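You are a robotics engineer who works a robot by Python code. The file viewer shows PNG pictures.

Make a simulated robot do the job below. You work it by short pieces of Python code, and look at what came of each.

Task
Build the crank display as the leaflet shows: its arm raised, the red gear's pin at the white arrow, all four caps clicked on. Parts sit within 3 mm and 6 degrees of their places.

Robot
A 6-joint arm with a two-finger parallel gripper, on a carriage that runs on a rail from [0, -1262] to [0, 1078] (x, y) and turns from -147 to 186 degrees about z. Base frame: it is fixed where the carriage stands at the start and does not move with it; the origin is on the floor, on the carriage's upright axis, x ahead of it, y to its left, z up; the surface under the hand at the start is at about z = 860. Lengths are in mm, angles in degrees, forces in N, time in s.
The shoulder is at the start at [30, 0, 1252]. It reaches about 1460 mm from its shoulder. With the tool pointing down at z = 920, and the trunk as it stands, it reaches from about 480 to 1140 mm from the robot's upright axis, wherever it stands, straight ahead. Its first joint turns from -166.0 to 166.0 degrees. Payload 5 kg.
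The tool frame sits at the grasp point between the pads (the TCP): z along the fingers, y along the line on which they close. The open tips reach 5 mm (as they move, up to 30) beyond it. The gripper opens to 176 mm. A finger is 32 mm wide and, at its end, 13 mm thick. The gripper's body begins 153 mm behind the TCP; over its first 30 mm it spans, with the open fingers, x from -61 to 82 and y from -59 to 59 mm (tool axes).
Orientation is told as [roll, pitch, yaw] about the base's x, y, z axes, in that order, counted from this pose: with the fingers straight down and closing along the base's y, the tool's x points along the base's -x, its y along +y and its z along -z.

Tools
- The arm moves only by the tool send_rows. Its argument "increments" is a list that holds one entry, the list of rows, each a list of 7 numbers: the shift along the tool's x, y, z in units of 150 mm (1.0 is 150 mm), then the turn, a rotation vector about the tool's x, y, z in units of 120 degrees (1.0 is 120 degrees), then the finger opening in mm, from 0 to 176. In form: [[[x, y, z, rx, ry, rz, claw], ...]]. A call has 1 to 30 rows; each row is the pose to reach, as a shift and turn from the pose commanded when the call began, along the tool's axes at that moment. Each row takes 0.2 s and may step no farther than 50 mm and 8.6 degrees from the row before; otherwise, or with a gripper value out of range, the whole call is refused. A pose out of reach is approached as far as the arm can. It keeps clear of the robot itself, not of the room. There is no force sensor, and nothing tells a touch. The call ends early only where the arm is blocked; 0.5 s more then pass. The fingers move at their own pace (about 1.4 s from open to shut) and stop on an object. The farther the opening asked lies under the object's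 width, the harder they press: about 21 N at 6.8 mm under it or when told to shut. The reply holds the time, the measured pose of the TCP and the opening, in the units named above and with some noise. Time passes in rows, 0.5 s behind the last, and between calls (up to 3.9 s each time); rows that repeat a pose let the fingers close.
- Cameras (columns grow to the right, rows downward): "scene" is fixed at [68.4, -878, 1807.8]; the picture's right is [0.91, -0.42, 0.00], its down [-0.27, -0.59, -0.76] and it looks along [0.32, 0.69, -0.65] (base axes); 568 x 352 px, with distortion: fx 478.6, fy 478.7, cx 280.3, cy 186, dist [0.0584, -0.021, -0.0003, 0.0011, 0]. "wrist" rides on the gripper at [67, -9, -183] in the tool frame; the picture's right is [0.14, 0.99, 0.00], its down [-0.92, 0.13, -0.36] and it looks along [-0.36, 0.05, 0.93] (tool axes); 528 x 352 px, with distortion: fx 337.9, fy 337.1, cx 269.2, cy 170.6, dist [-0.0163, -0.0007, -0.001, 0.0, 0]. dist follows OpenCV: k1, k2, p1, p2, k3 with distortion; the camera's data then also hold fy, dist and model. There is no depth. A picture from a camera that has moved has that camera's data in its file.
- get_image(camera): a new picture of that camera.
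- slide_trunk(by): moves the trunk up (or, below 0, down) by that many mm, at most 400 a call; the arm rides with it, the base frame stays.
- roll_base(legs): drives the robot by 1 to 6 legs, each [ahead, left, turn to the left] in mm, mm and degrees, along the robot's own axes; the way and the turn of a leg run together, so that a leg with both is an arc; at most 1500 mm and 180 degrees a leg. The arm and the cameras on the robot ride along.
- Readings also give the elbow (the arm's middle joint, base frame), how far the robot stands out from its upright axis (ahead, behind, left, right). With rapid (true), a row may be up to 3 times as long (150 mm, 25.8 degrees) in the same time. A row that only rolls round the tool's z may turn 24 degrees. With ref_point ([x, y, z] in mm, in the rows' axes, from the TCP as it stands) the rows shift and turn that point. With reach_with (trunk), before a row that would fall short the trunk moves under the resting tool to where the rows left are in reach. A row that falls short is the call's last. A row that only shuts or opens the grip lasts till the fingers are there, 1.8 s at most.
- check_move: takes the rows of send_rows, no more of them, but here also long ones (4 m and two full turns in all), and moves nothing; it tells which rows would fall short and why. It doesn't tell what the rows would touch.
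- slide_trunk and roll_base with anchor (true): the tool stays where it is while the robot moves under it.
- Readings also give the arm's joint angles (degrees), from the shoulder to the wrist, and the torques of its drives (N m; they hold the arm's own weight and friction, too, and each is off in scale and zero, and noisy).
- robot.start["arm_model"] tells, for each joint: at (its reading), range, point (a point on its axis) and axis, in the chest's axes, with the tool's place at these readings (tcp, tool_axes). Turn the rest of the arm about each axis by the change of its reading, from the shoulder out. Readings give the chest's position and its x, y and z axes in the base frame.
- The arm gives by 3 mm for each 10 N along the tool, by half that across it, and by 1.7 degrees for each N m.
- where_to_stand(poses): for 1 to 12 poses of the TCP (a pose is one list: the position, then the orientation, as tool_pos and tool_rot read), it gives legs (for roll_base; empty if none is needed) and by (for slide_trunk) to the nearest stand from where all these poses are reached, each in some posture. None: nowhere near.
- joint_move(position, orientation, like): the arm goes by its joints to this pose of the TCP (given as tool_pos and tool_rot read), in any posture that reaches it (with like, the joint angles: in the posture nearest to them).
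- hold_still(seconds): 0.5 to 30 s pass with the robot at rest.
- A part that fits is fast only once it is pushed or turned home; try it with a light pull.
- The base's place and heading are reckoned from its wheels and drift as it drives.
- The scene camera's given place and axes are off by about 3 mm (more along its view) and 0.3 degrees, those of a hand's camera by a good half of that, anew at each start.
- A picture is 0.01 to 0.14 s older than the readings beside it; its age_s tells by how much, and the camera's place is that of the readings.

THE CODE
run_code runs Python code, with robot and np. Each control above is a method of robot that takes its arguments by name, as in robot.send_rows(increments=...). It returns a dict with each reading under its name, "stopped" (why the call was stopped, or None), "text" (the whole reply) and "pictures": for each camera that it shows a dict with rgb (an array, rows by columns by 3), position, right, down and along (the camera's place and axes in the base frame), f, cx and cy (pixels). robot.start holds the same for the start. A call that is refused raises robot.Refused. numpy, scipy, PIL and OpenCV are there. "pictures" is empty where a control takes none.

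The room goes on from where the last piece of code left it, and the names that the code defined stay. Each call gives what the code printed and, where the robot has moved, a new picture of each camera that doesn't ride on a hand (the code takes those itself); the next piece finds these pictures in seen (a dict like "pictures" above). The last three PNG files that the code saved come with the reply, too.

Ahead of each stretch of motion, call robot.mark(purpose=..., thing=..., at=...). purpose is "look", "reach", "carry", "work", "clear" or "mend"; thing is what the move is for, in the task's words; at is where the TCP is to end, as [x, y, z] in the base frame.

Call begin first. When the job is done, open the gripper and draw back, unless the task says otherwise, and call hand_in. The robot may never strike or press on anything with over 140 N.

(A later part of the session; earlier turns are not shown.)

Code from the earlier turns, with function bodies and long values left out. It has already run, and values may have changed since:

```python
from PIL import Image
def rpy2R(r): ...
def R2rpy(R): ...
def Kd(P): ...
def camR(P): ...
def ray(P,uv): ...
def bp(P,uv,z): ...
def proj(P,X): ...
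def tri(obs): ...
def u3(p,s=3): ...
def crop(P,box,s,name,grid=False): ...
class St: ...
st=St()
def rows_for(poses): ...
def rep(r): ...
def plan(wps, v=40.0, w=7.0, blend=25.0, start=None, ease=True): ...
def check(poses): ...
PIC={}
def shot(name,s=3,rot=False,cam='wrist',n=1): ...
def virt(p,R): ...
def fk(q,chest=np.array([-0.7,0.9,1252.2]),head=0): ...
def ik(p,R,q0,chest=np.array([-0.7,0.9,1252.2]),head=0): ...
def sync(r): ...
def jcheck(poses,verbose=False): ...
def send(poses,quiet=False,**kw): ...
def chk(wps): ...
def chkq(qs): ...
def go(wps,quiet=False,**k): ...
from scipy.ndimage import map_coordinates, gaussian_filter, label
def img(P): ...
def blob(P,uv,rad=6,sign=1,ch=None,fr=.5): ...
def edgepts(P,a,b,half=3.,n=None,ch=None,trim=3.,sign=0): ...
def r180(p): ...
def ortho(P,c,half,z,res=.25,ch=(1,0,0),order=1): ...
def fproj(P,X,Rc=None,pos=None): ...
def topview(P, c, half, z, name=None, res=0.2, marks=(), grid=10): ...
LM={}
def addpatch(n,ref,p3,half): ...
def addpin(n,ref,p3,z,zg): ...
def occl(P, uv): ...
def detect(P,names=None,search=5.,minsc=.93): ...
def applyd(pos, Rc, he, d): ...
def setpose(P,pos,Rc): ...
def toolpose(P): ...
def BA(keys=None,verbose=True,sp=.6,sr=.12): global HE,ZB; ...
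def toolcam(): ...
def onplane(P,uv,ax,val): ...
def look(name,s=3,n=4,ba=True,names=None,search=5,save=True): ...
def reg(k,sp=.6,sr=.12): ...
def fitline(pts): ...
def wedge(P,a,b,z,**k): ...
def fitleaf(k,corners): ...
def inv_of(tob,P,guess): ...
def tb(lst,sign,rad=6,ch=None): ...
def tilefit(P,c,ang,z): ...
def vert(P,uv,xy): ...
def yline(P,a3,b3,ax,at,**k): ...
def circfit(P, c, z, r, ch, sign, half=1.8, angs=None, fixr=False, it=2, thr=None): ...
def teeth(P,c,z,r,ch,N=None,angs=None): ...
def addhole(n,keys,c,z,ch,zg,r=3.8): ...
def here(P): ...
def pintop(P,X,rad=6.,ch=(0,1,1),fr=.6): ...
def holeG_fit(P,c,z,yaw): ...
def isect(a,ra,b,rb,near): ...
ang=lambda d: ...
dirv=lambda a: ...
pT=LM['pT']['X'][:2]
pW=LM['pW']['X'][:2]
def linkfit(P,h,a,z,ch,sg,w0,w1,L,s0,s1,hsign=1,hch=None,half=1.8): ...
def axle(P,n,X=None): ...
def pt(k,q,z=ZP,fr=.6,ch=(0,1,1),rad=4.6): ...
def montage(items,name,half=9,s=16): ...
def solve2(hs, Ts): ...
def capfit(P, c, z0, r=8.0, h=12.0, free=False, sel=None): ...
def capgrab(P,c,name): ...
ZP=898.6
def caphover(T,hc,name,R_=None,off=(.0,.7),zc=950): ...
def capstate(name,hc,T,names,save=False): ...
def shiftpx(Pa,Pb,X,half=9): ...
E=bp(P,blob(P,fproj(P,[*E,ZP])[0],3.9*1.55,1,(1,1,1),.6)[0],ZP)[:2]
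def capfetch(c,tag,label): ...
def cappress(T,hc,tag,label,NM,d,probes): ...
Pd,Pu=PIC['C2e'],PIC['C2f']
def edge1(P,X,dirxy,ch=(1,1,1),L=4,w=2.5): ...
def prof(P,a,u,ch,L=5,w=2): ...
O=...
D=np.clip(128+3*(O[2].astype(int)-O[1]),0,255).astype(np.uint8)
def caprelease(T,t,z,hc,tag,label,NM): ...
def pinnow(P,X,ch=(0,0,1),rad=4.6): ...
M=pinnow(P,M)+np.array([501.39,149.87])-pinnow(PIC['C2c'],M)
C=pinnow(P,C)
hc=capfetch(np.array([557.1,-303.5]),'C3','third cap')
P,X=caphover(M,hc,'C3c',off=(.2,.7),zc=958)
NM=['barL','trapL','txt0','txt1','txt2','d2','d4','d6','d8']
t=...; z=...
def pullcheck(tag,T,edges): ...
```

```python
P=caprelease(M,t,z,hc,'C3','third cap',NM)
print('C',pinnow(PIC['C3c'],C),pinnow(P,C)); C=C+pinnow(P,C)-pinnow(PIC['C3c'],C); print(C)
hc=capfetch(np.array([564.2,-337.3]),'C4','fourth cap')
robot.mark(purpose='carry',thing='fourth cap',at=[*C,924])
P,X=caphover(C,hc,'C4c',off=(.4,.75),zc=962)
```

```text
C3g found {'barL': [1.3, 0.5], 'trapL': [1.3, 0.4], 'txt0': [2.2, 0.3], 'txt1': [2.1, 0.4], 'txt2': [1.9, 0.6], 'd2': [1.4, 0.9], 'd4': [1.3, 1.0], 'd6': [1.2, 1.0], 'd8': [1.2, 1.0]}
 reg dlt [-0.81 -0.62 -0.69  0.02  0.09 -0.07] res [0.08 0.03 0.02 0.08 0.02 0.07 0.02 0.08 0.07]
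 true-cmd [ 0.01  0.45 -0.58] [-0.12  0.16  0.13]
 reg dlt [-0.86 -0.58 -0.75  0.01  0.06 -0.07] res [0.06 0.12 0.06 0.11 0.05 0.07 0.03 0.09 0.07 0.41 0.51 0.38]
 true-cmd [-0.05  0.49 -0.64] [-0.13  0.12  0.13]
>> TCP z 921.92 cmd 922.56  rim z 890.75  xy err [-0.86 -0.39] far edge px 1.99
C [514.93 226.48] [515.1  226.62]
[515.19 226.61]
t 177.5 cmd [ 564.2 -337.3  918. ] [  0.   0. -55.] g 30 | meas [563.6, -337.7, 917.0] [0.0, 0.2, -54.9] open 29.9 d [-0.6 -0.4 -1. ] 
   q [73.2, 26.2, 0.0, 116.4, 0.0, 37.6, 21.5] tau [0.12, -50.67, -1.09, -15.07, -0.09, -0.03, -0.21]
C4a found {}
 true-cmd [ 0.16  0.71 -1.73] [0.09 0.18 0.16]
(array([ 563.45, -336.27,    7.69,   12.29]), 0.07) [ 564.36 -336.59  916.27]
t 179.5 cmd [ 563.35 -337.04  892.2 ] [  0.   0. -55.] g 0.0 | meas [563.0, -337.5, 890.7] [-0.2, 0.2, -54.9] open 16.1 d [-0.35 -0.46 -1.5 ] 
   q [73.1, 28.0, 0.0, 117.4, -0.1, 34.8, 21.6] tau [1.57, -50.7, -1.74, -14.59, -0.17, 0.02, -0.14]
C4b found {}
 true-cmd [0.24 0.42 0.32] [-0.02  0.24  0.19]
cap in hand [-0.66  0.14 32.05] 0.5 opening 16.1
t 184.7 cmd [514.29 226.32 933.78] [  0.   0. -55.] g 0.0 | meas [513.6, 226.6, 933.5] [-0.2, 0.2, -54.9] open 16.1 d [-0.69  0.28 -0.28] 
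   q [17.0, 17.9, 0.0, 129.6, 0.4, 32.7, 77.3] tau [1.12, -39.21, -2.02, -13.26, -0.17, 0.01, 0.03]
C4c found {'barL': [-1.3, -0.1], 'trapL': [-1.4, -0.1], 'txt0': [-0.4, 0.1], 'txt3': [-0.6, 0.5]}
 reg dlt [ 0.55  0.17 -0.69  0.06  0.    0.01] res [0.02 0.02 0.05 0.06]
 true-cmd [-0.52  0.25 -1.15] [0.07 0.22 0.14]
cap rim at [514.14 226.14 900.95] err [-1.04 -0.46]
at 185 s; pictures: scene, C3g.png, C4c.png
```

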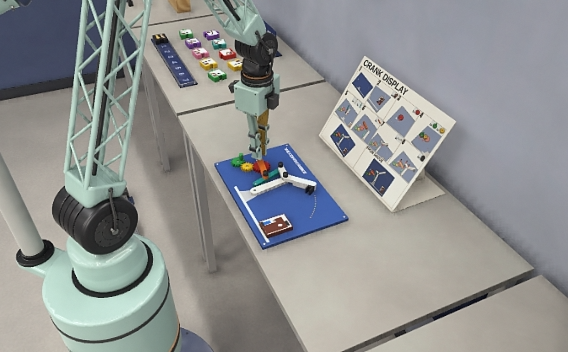

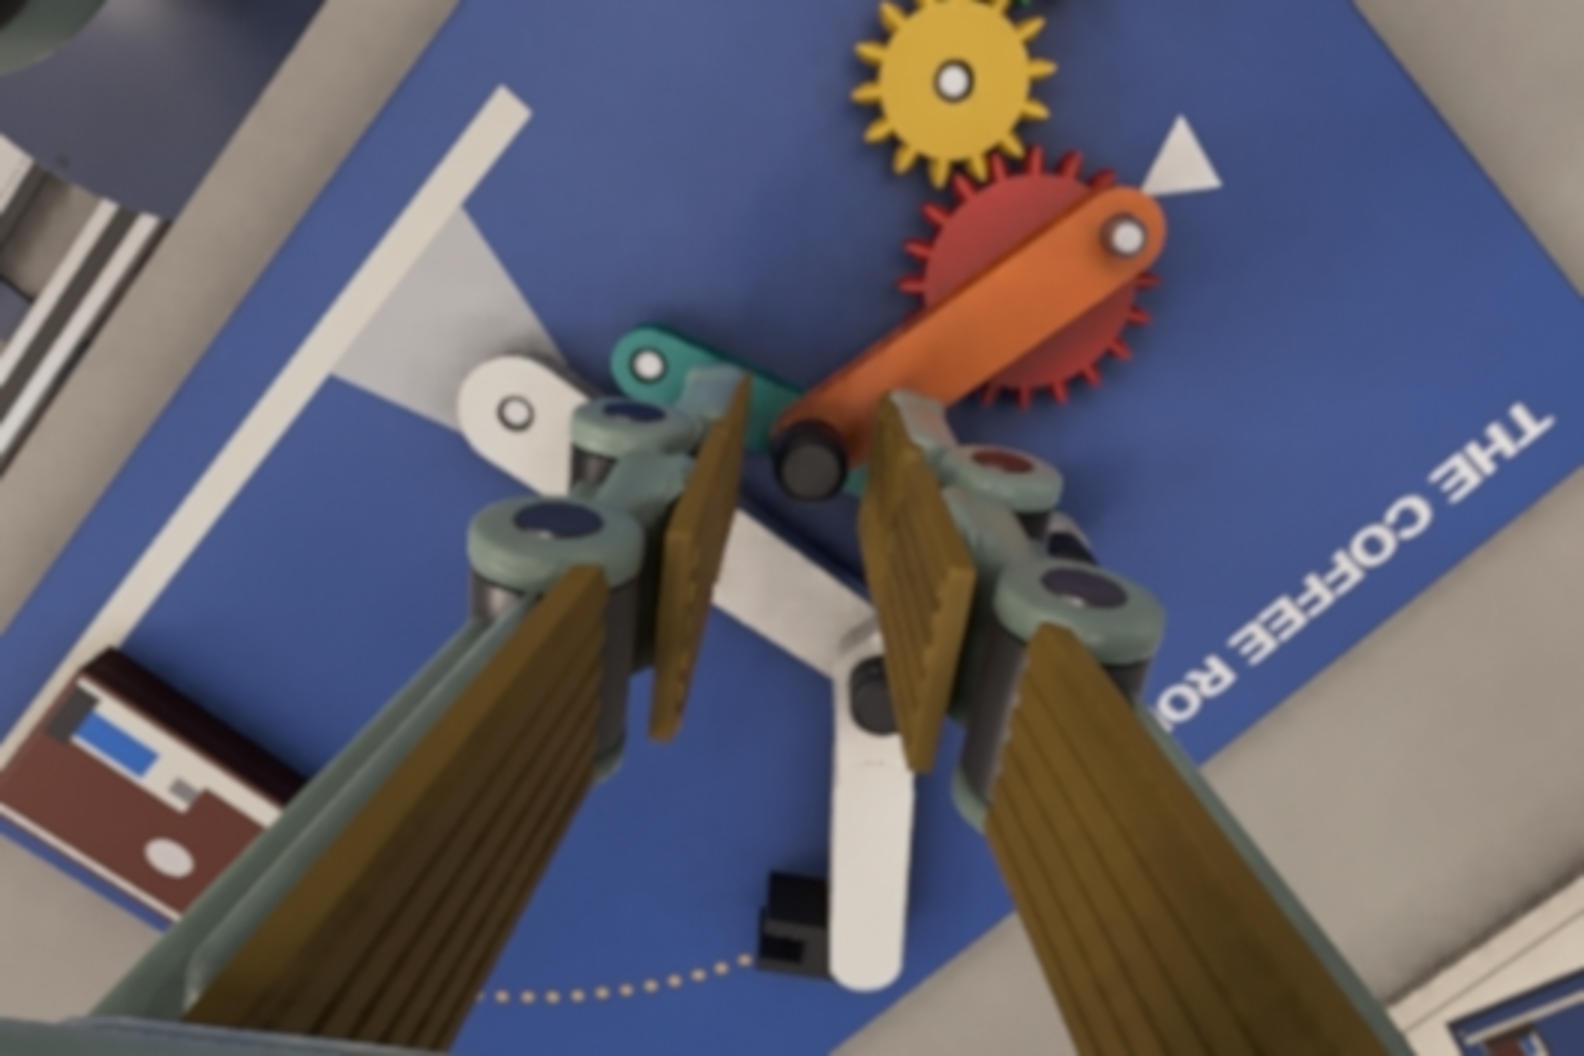

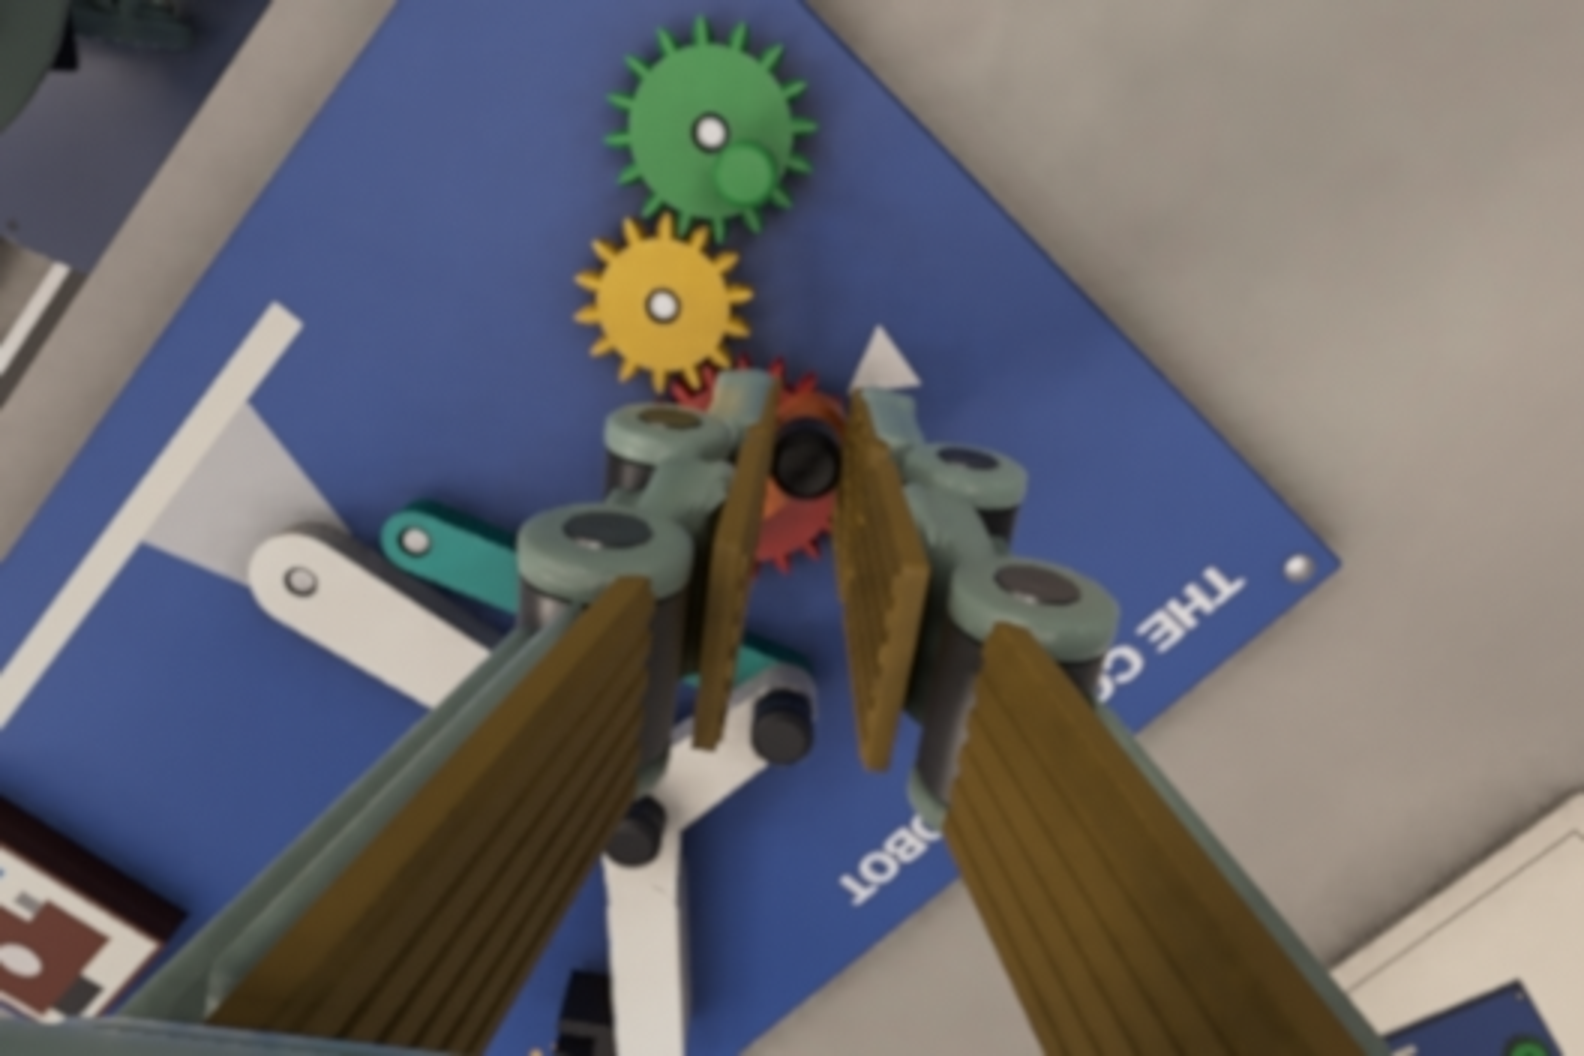

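```python
NM=['barL','trapL','txt0','txt3']; tag='C4'
robot.mark(purpose='work',thing='fourth cap (press on)',at=[*C,924])
t=st.p[:2]+[.6,.45]
go([([*t,st.p[2]-1.2],None,None),([*t,892.5+hc[2]-5.7],None,None)],v=3,blend=.5)
Pd=capstate('C4e',hc,C,NM); z=toolpose(Pd)[0][2]
assert z-hc[2]<893.3,'not down'
robot.mark(purpose='work',thing='fourth cap (light pull)',at=[*C,z+2.5])
go([([*t,z+3.3],None,None)],v=4)
Pu=capstate('C4f',hc,C,NM,True)
pR=LM['pR']['X'][:2]
pullcheck('C4',C,[('rod end',[*(C+9*dirv(125)),892.5],dirv(125),(0,1,0)),('rod side',[*(C+9*dirv(-10)+9*dirv(-100)),892.5],dirv(-10),(0,1,0))])
for a_ in (-10,115): print(a_,shiftpx(Pd,Pu,np.r_[pR+25*dirv(a_),882.5],5))
```

```text
t 186.5 cmd [514.89 226.77 918.48] [  0.   0. -55.] g 0.0 | meas [514.7, 228.2, 922.3] [0.0, 0.1, -54.8] open 16.1 d [-0.19  1.43  3.82] 
   q [17.0, 18.8, 0.0, 129.9, 0.2, 31.4, 77.4] tau [0.87, -32.18, -2.14, -10.38, -0.33, -0.21, -0.1]
C4e found {'barL': [-0.6, -1.0], 'trapL': [-0.5, -1.1], 'txt0': [-1.4, -1.0], 'txt3': [-1.1, -1.2]}
 reg dlt [ 0.8   0.19  0.87 -0.02 -0.05  0.06] res [0.02 0.03 0.03 0.02]
 true-cmd [0.53 0.61 4.34] [0.05 0.2  0.18]
 reg dlt [ 0.8   0.25  0.84 -0.04 -0.05  0.07] res [0.04 0.07 0.07 0.07 0.48 0.92 0.84 0.42]
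 true-cmd [0.53 0.67 4.31] [0.03 0.19 0.19]
>> TCP z 922.79 cmd 918.48  rim z 891.11  xy err [0.62 0.39] far edge px 1.15
t 187.6 cmd [514.89 226.77 926.09] [  0.   0. -55.] g 0.0 | meas [514.5, 226.5, 925.7] [0.0, 0.2, -54.8] open 16.1 d [-0.39 -0.27 -0.39] 
   q [17.0, 18.6, 0.0, 129.8, 0.3, 31.7, 77.4] tau [1.27, -41.44, -1.2, -13.39, -0.07, 0.03, -0.02]
C4f found {'barL': [-0.4, -1.7], 'trapL': [-0.5, -1.6], 'txt0': [-0.4, -1.2], 'txt3': [-0.4, -1.1]}
 reg dlt [ 0.82 -0.54  0.26 -0.01 -0.01  0.06] res [0.04 0.01 0.03 0.03]
 true-cmd [ 0.47  0.58 -1.35] [0.04 0.22 0.14]
 reg dlt [ 0.81 -0.47  0.25 -0.03 -0.01  0.06] res [0.08 0.03 0.07 0.02 0.05 0.81 0.25]
 true-cmd [ 0.47  0.65 -1.36] [0.01 0.22 0.14]
>> TCP z 924.73 cmd 926.09  rim z 893.05  xy err [0.55 0.36] far edge px 1.14
hand moved [-0.06 -0.02  1.94]
rod end seen 0.02 if it stayed 0.75 if only dragged sideways 0.77
rod side seen -0.04 if it stayed -0.64 if only dragged sideways -0.72
-10 ('seen', array([-0.17,  0.  ]), 'if it stayed', array([ 0.17, -1.04]))
115 ('seen', array([0.17, 0.  ]), 'if it stayed', array([ 0.21, -0.63]))
at 188 s; pictures: scene, C4f.png, a.png
```

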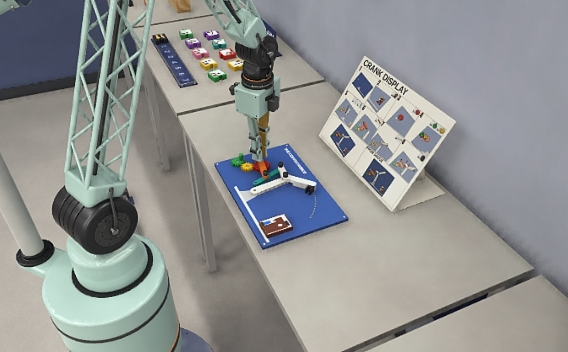

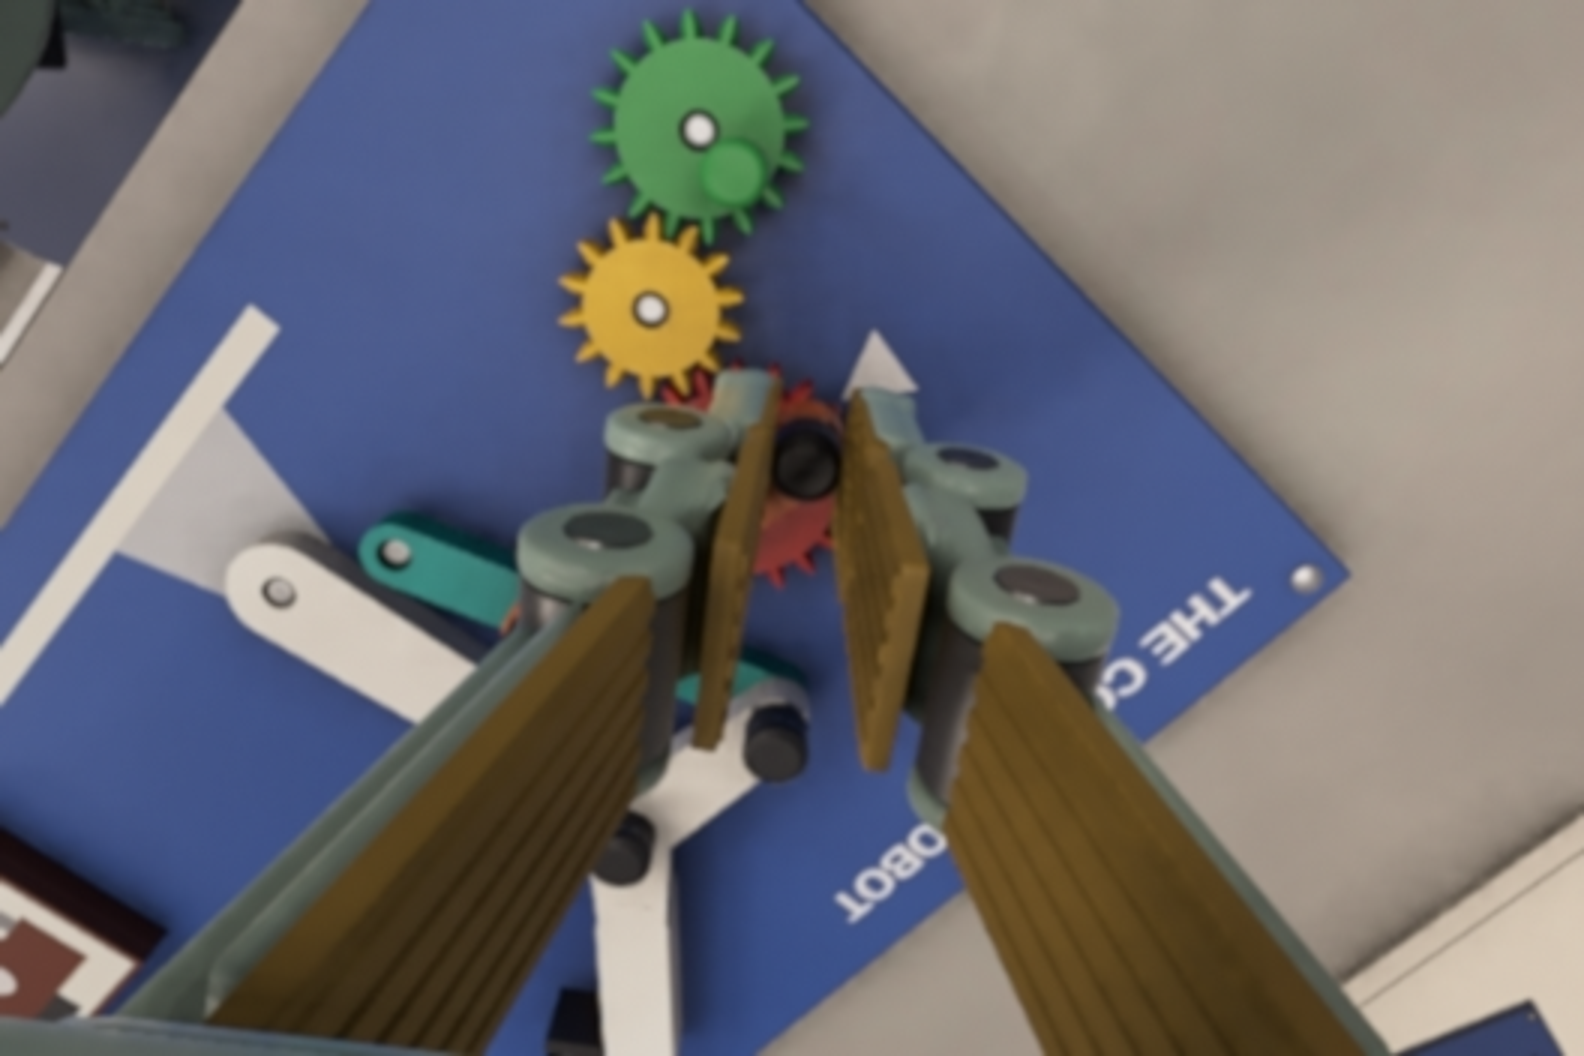

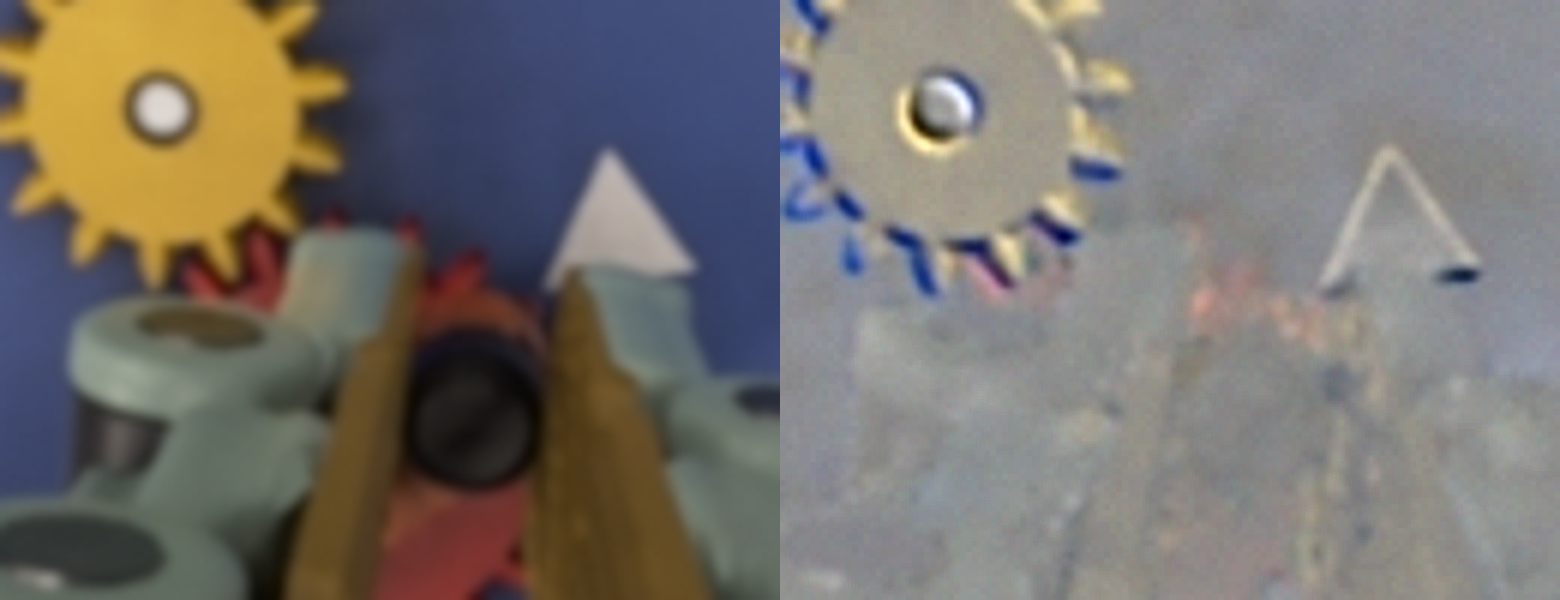

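```python
t2=t+[-.5,-.3]
robot.mark(purpose='work',thing='fourth cap (set back down)',at=[*C,z])
send(plan([([*t2,z-.5],None,None)],v=3),quiet=True)
robot.mark(purpose='clear',thing='fourth cap',at=[515,195,1080])
send([(st.p,st.R,27.)],quiet=True)
go([([*t2,960],None,45),([515,195,1080],rpy2R([0,0,-82]),176)],v=22,w=6,blend=15)
P=look('F1',names=[n for n in LM if not LM[n].get('gone')],n=6)
print('opening',st.last['opening'])
topview(P,(515,100),200,888,'a.png',res=.33,grid=0)
```

```text
t 191.7 cmd [ 515.  195. 1080.] [  0.   0. -82.] g 176 | meas [514.8, 196.0, 1078.4] [-0.2, 0.0, -82.0] open 176.1 d [-0.2  1.  -1.6] 
   q [20.2, 7.5, 0.0, 121.5, 0.2, 51.3, 101.5] tau [0.98, -32.82, -1.65, -18.85, -0.14, -0.04, -0.17]
F1 found {'arrow': [-0.7, -1.0], 'barL': [-0.7, -0.8], 'trapL': [-0.6, -0.8], 'txt0': [-0.7, -0.9], 'txt1': [-0.7, -0.9], 'txt2': [-0.6, -0.9], 'txt3': [-0.6, -0.8], 'd1': [-0.5, -0.8]}
 reg dlt [ 0.7  -0.59  0.26 -0.03 -0.07 -0.01] res [0.12 0.02 0.06 0.07 0.04 0.01 0.06 0.07]
 true-cmd [ 0.04  0.38 -1.24] [-0.    0.13 -0.04]
opening 176.1
at 192 s; pictures: scene, F1.png, a.png
```

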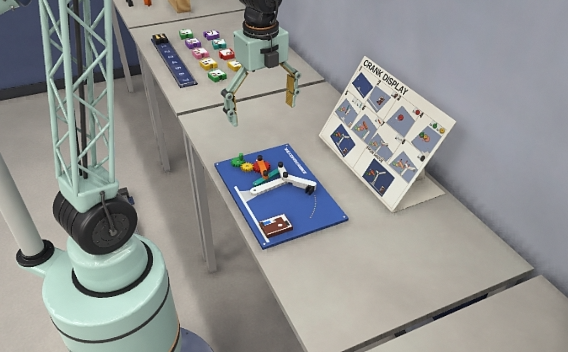

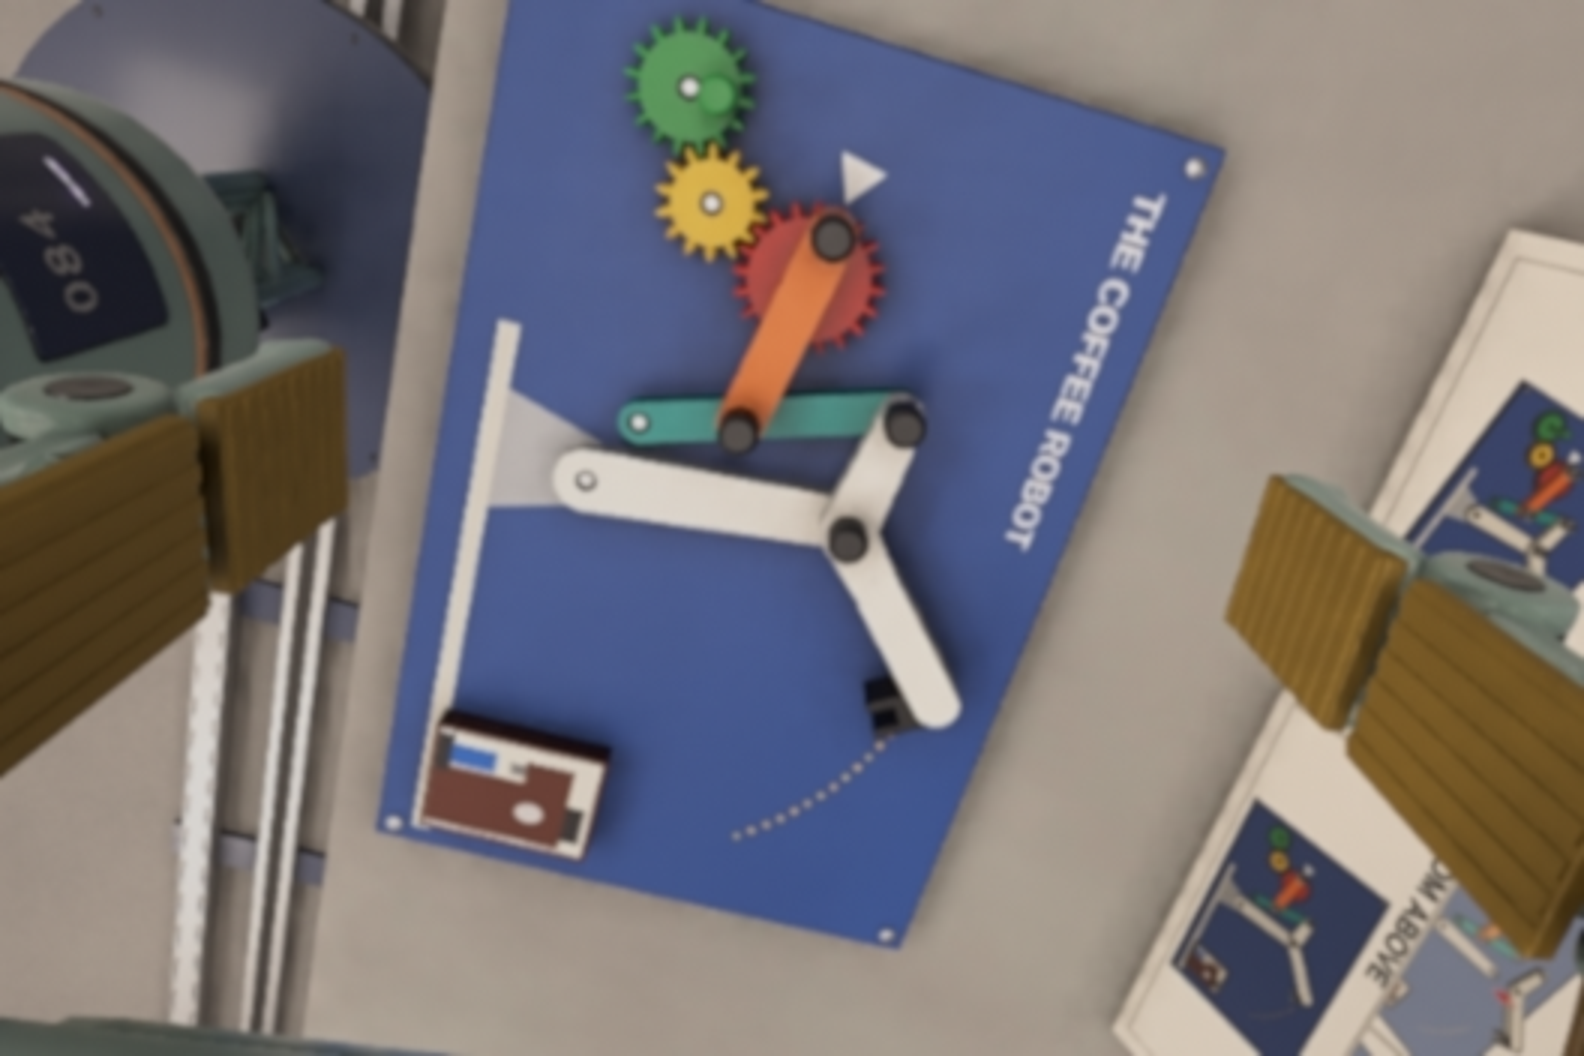

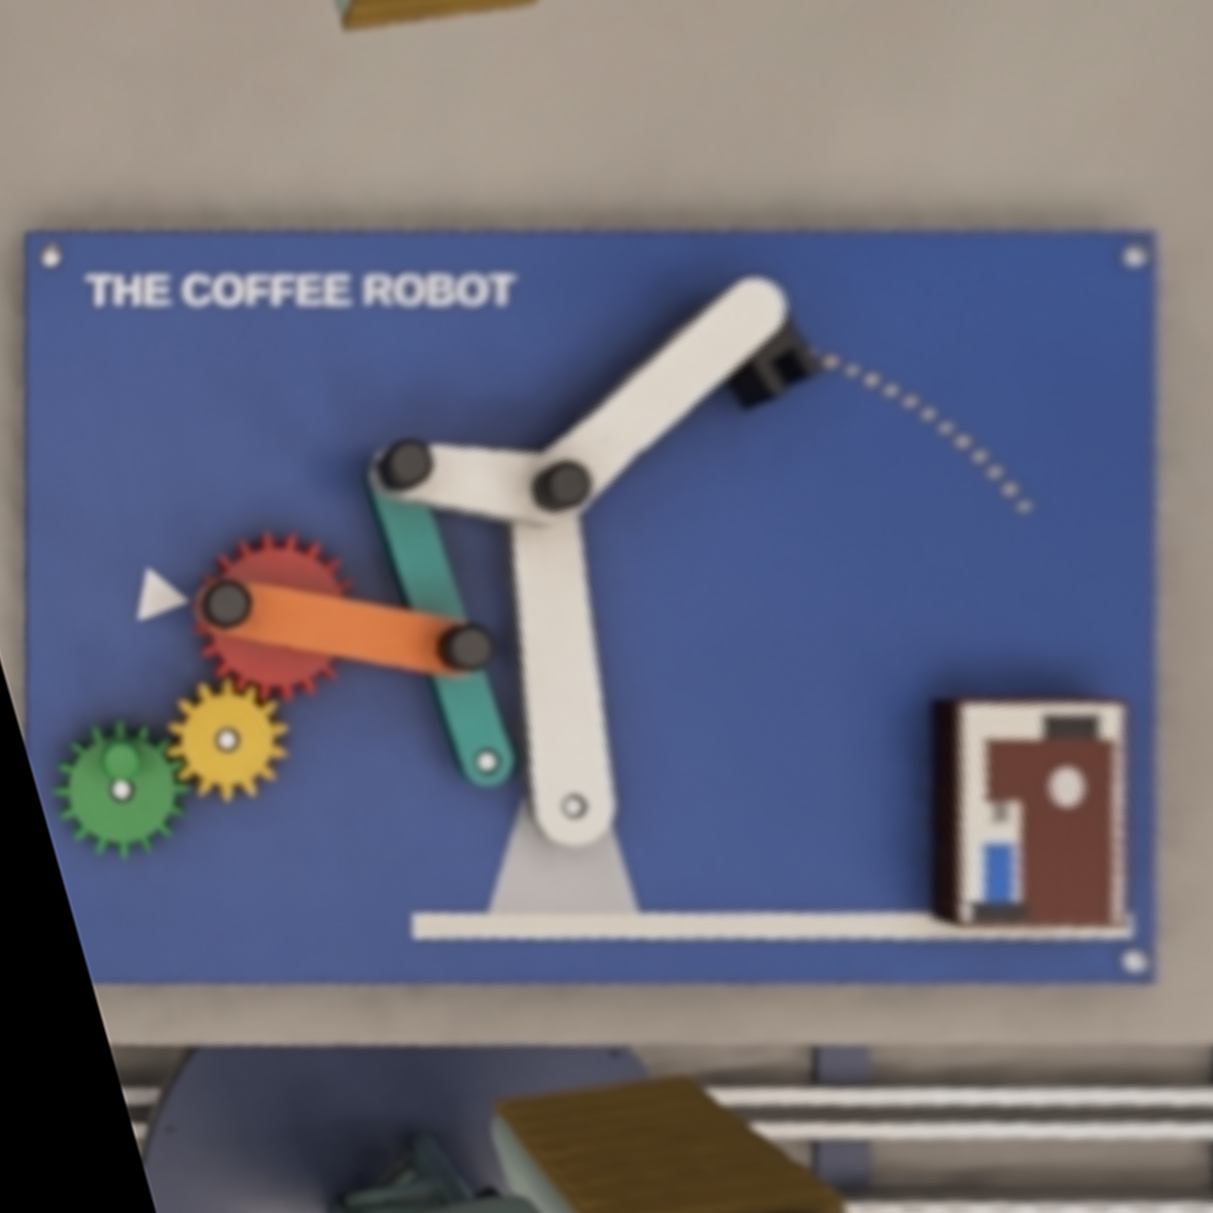

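```python
from PIL import Image
r1 = robot.get_image(camera="wrist")
r2 = robot.get_image(camera="scene")
w = r1["pictures"]["wrist"]["rgb"]; s = r2["pictures"]["scene"]["rgb"]
Image.fromarray(np.asarray(w).astype(np.uint8)).resize((1584,1056), Image.LANCZOS).save("final_w.png")
Image.fromarray(np.asarray(s).astype(np.uint8)).resize((1704,1056), Image.LANCZOS).save("final_s.png")
print(r2["text"][:800])
```

```text
taken
at 192 s; pictures: final_w.png, final_s.png
```

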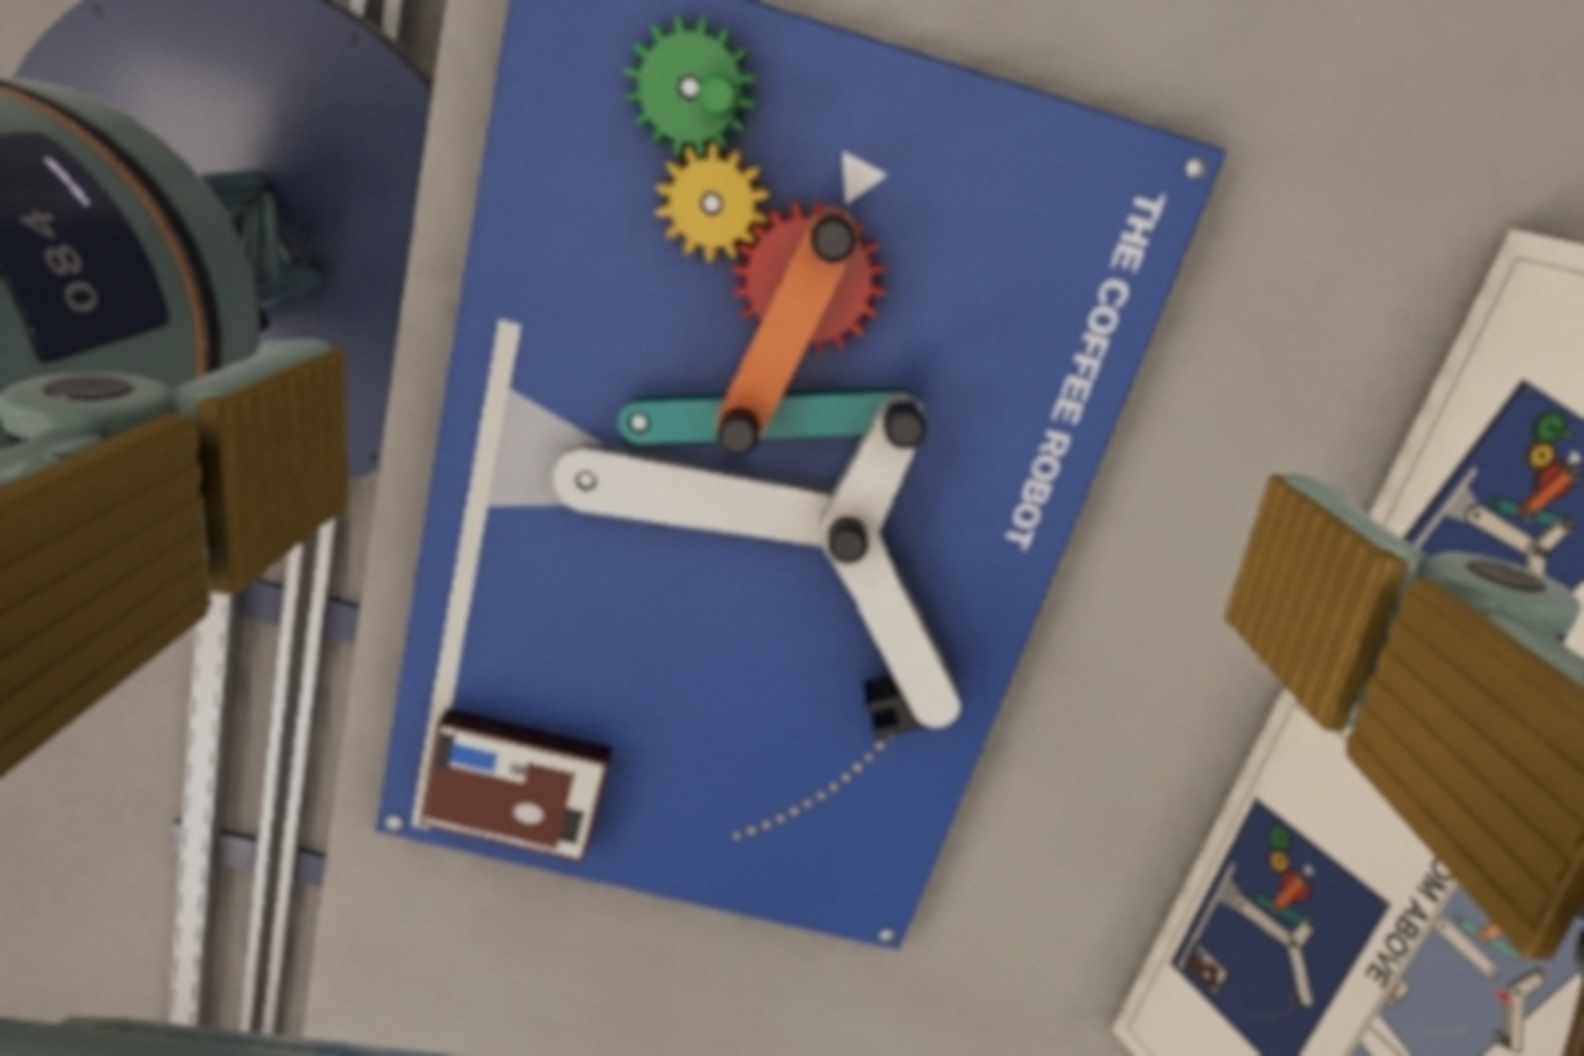

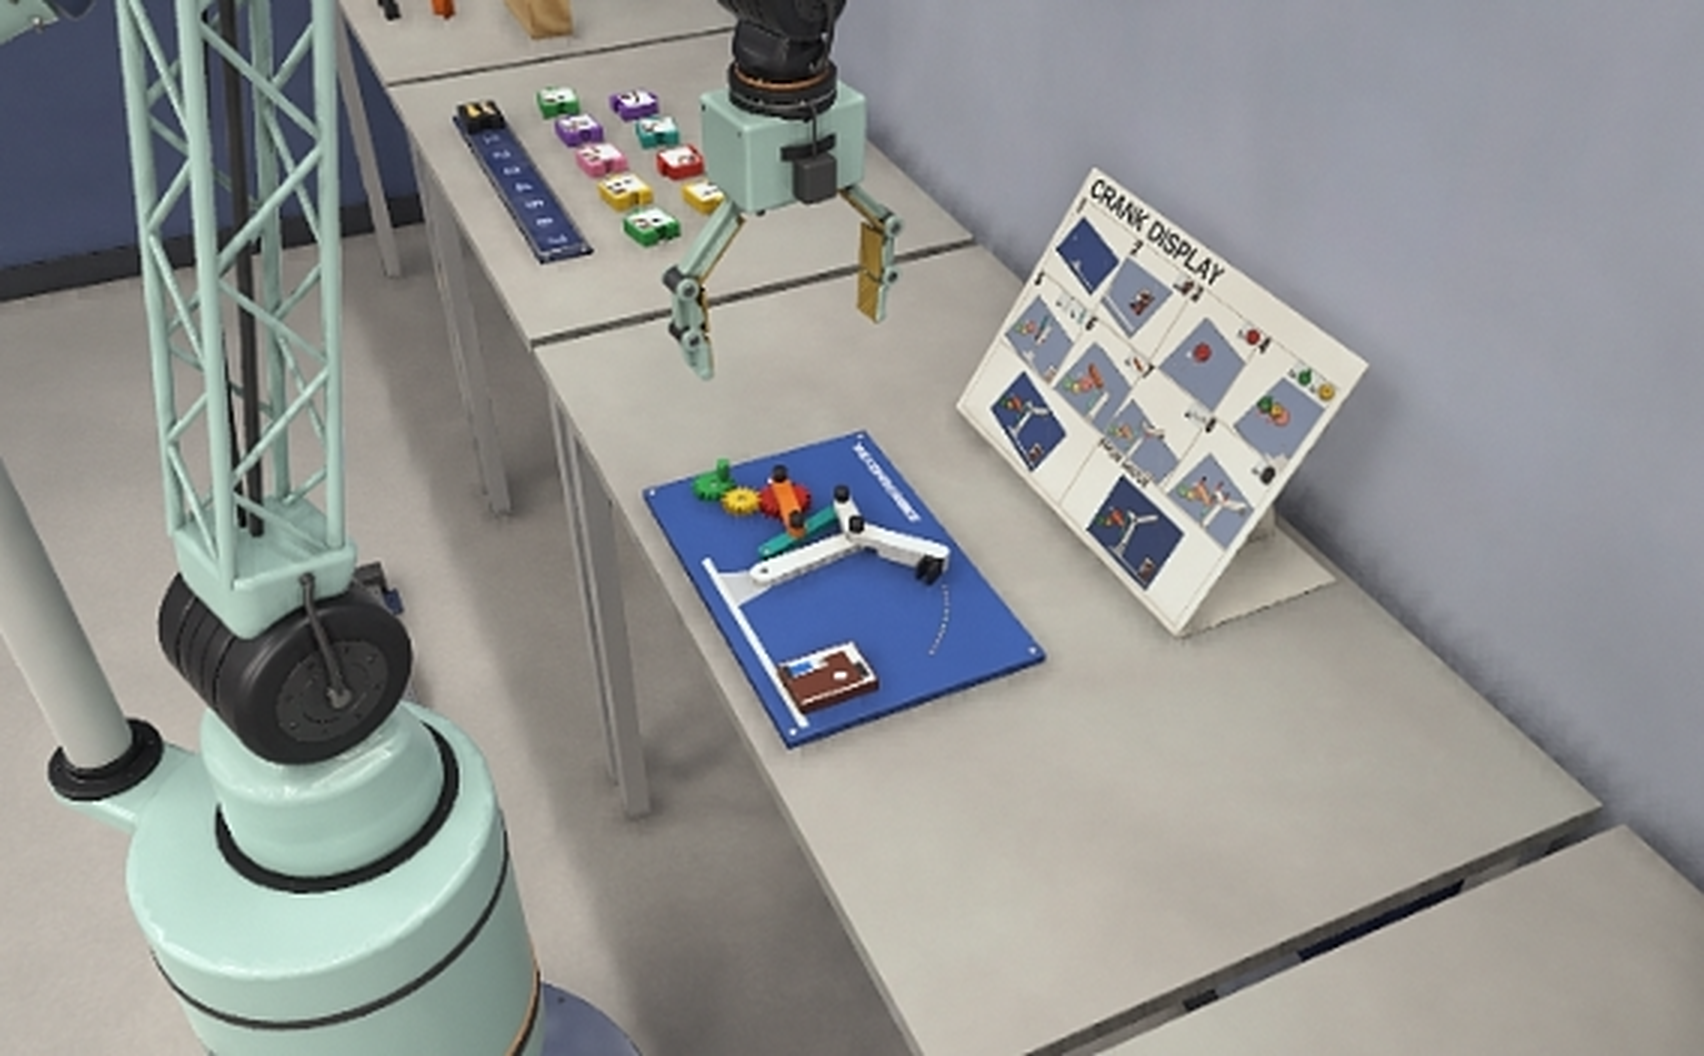

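Request:
hand_in()

```text
Handed in.
```

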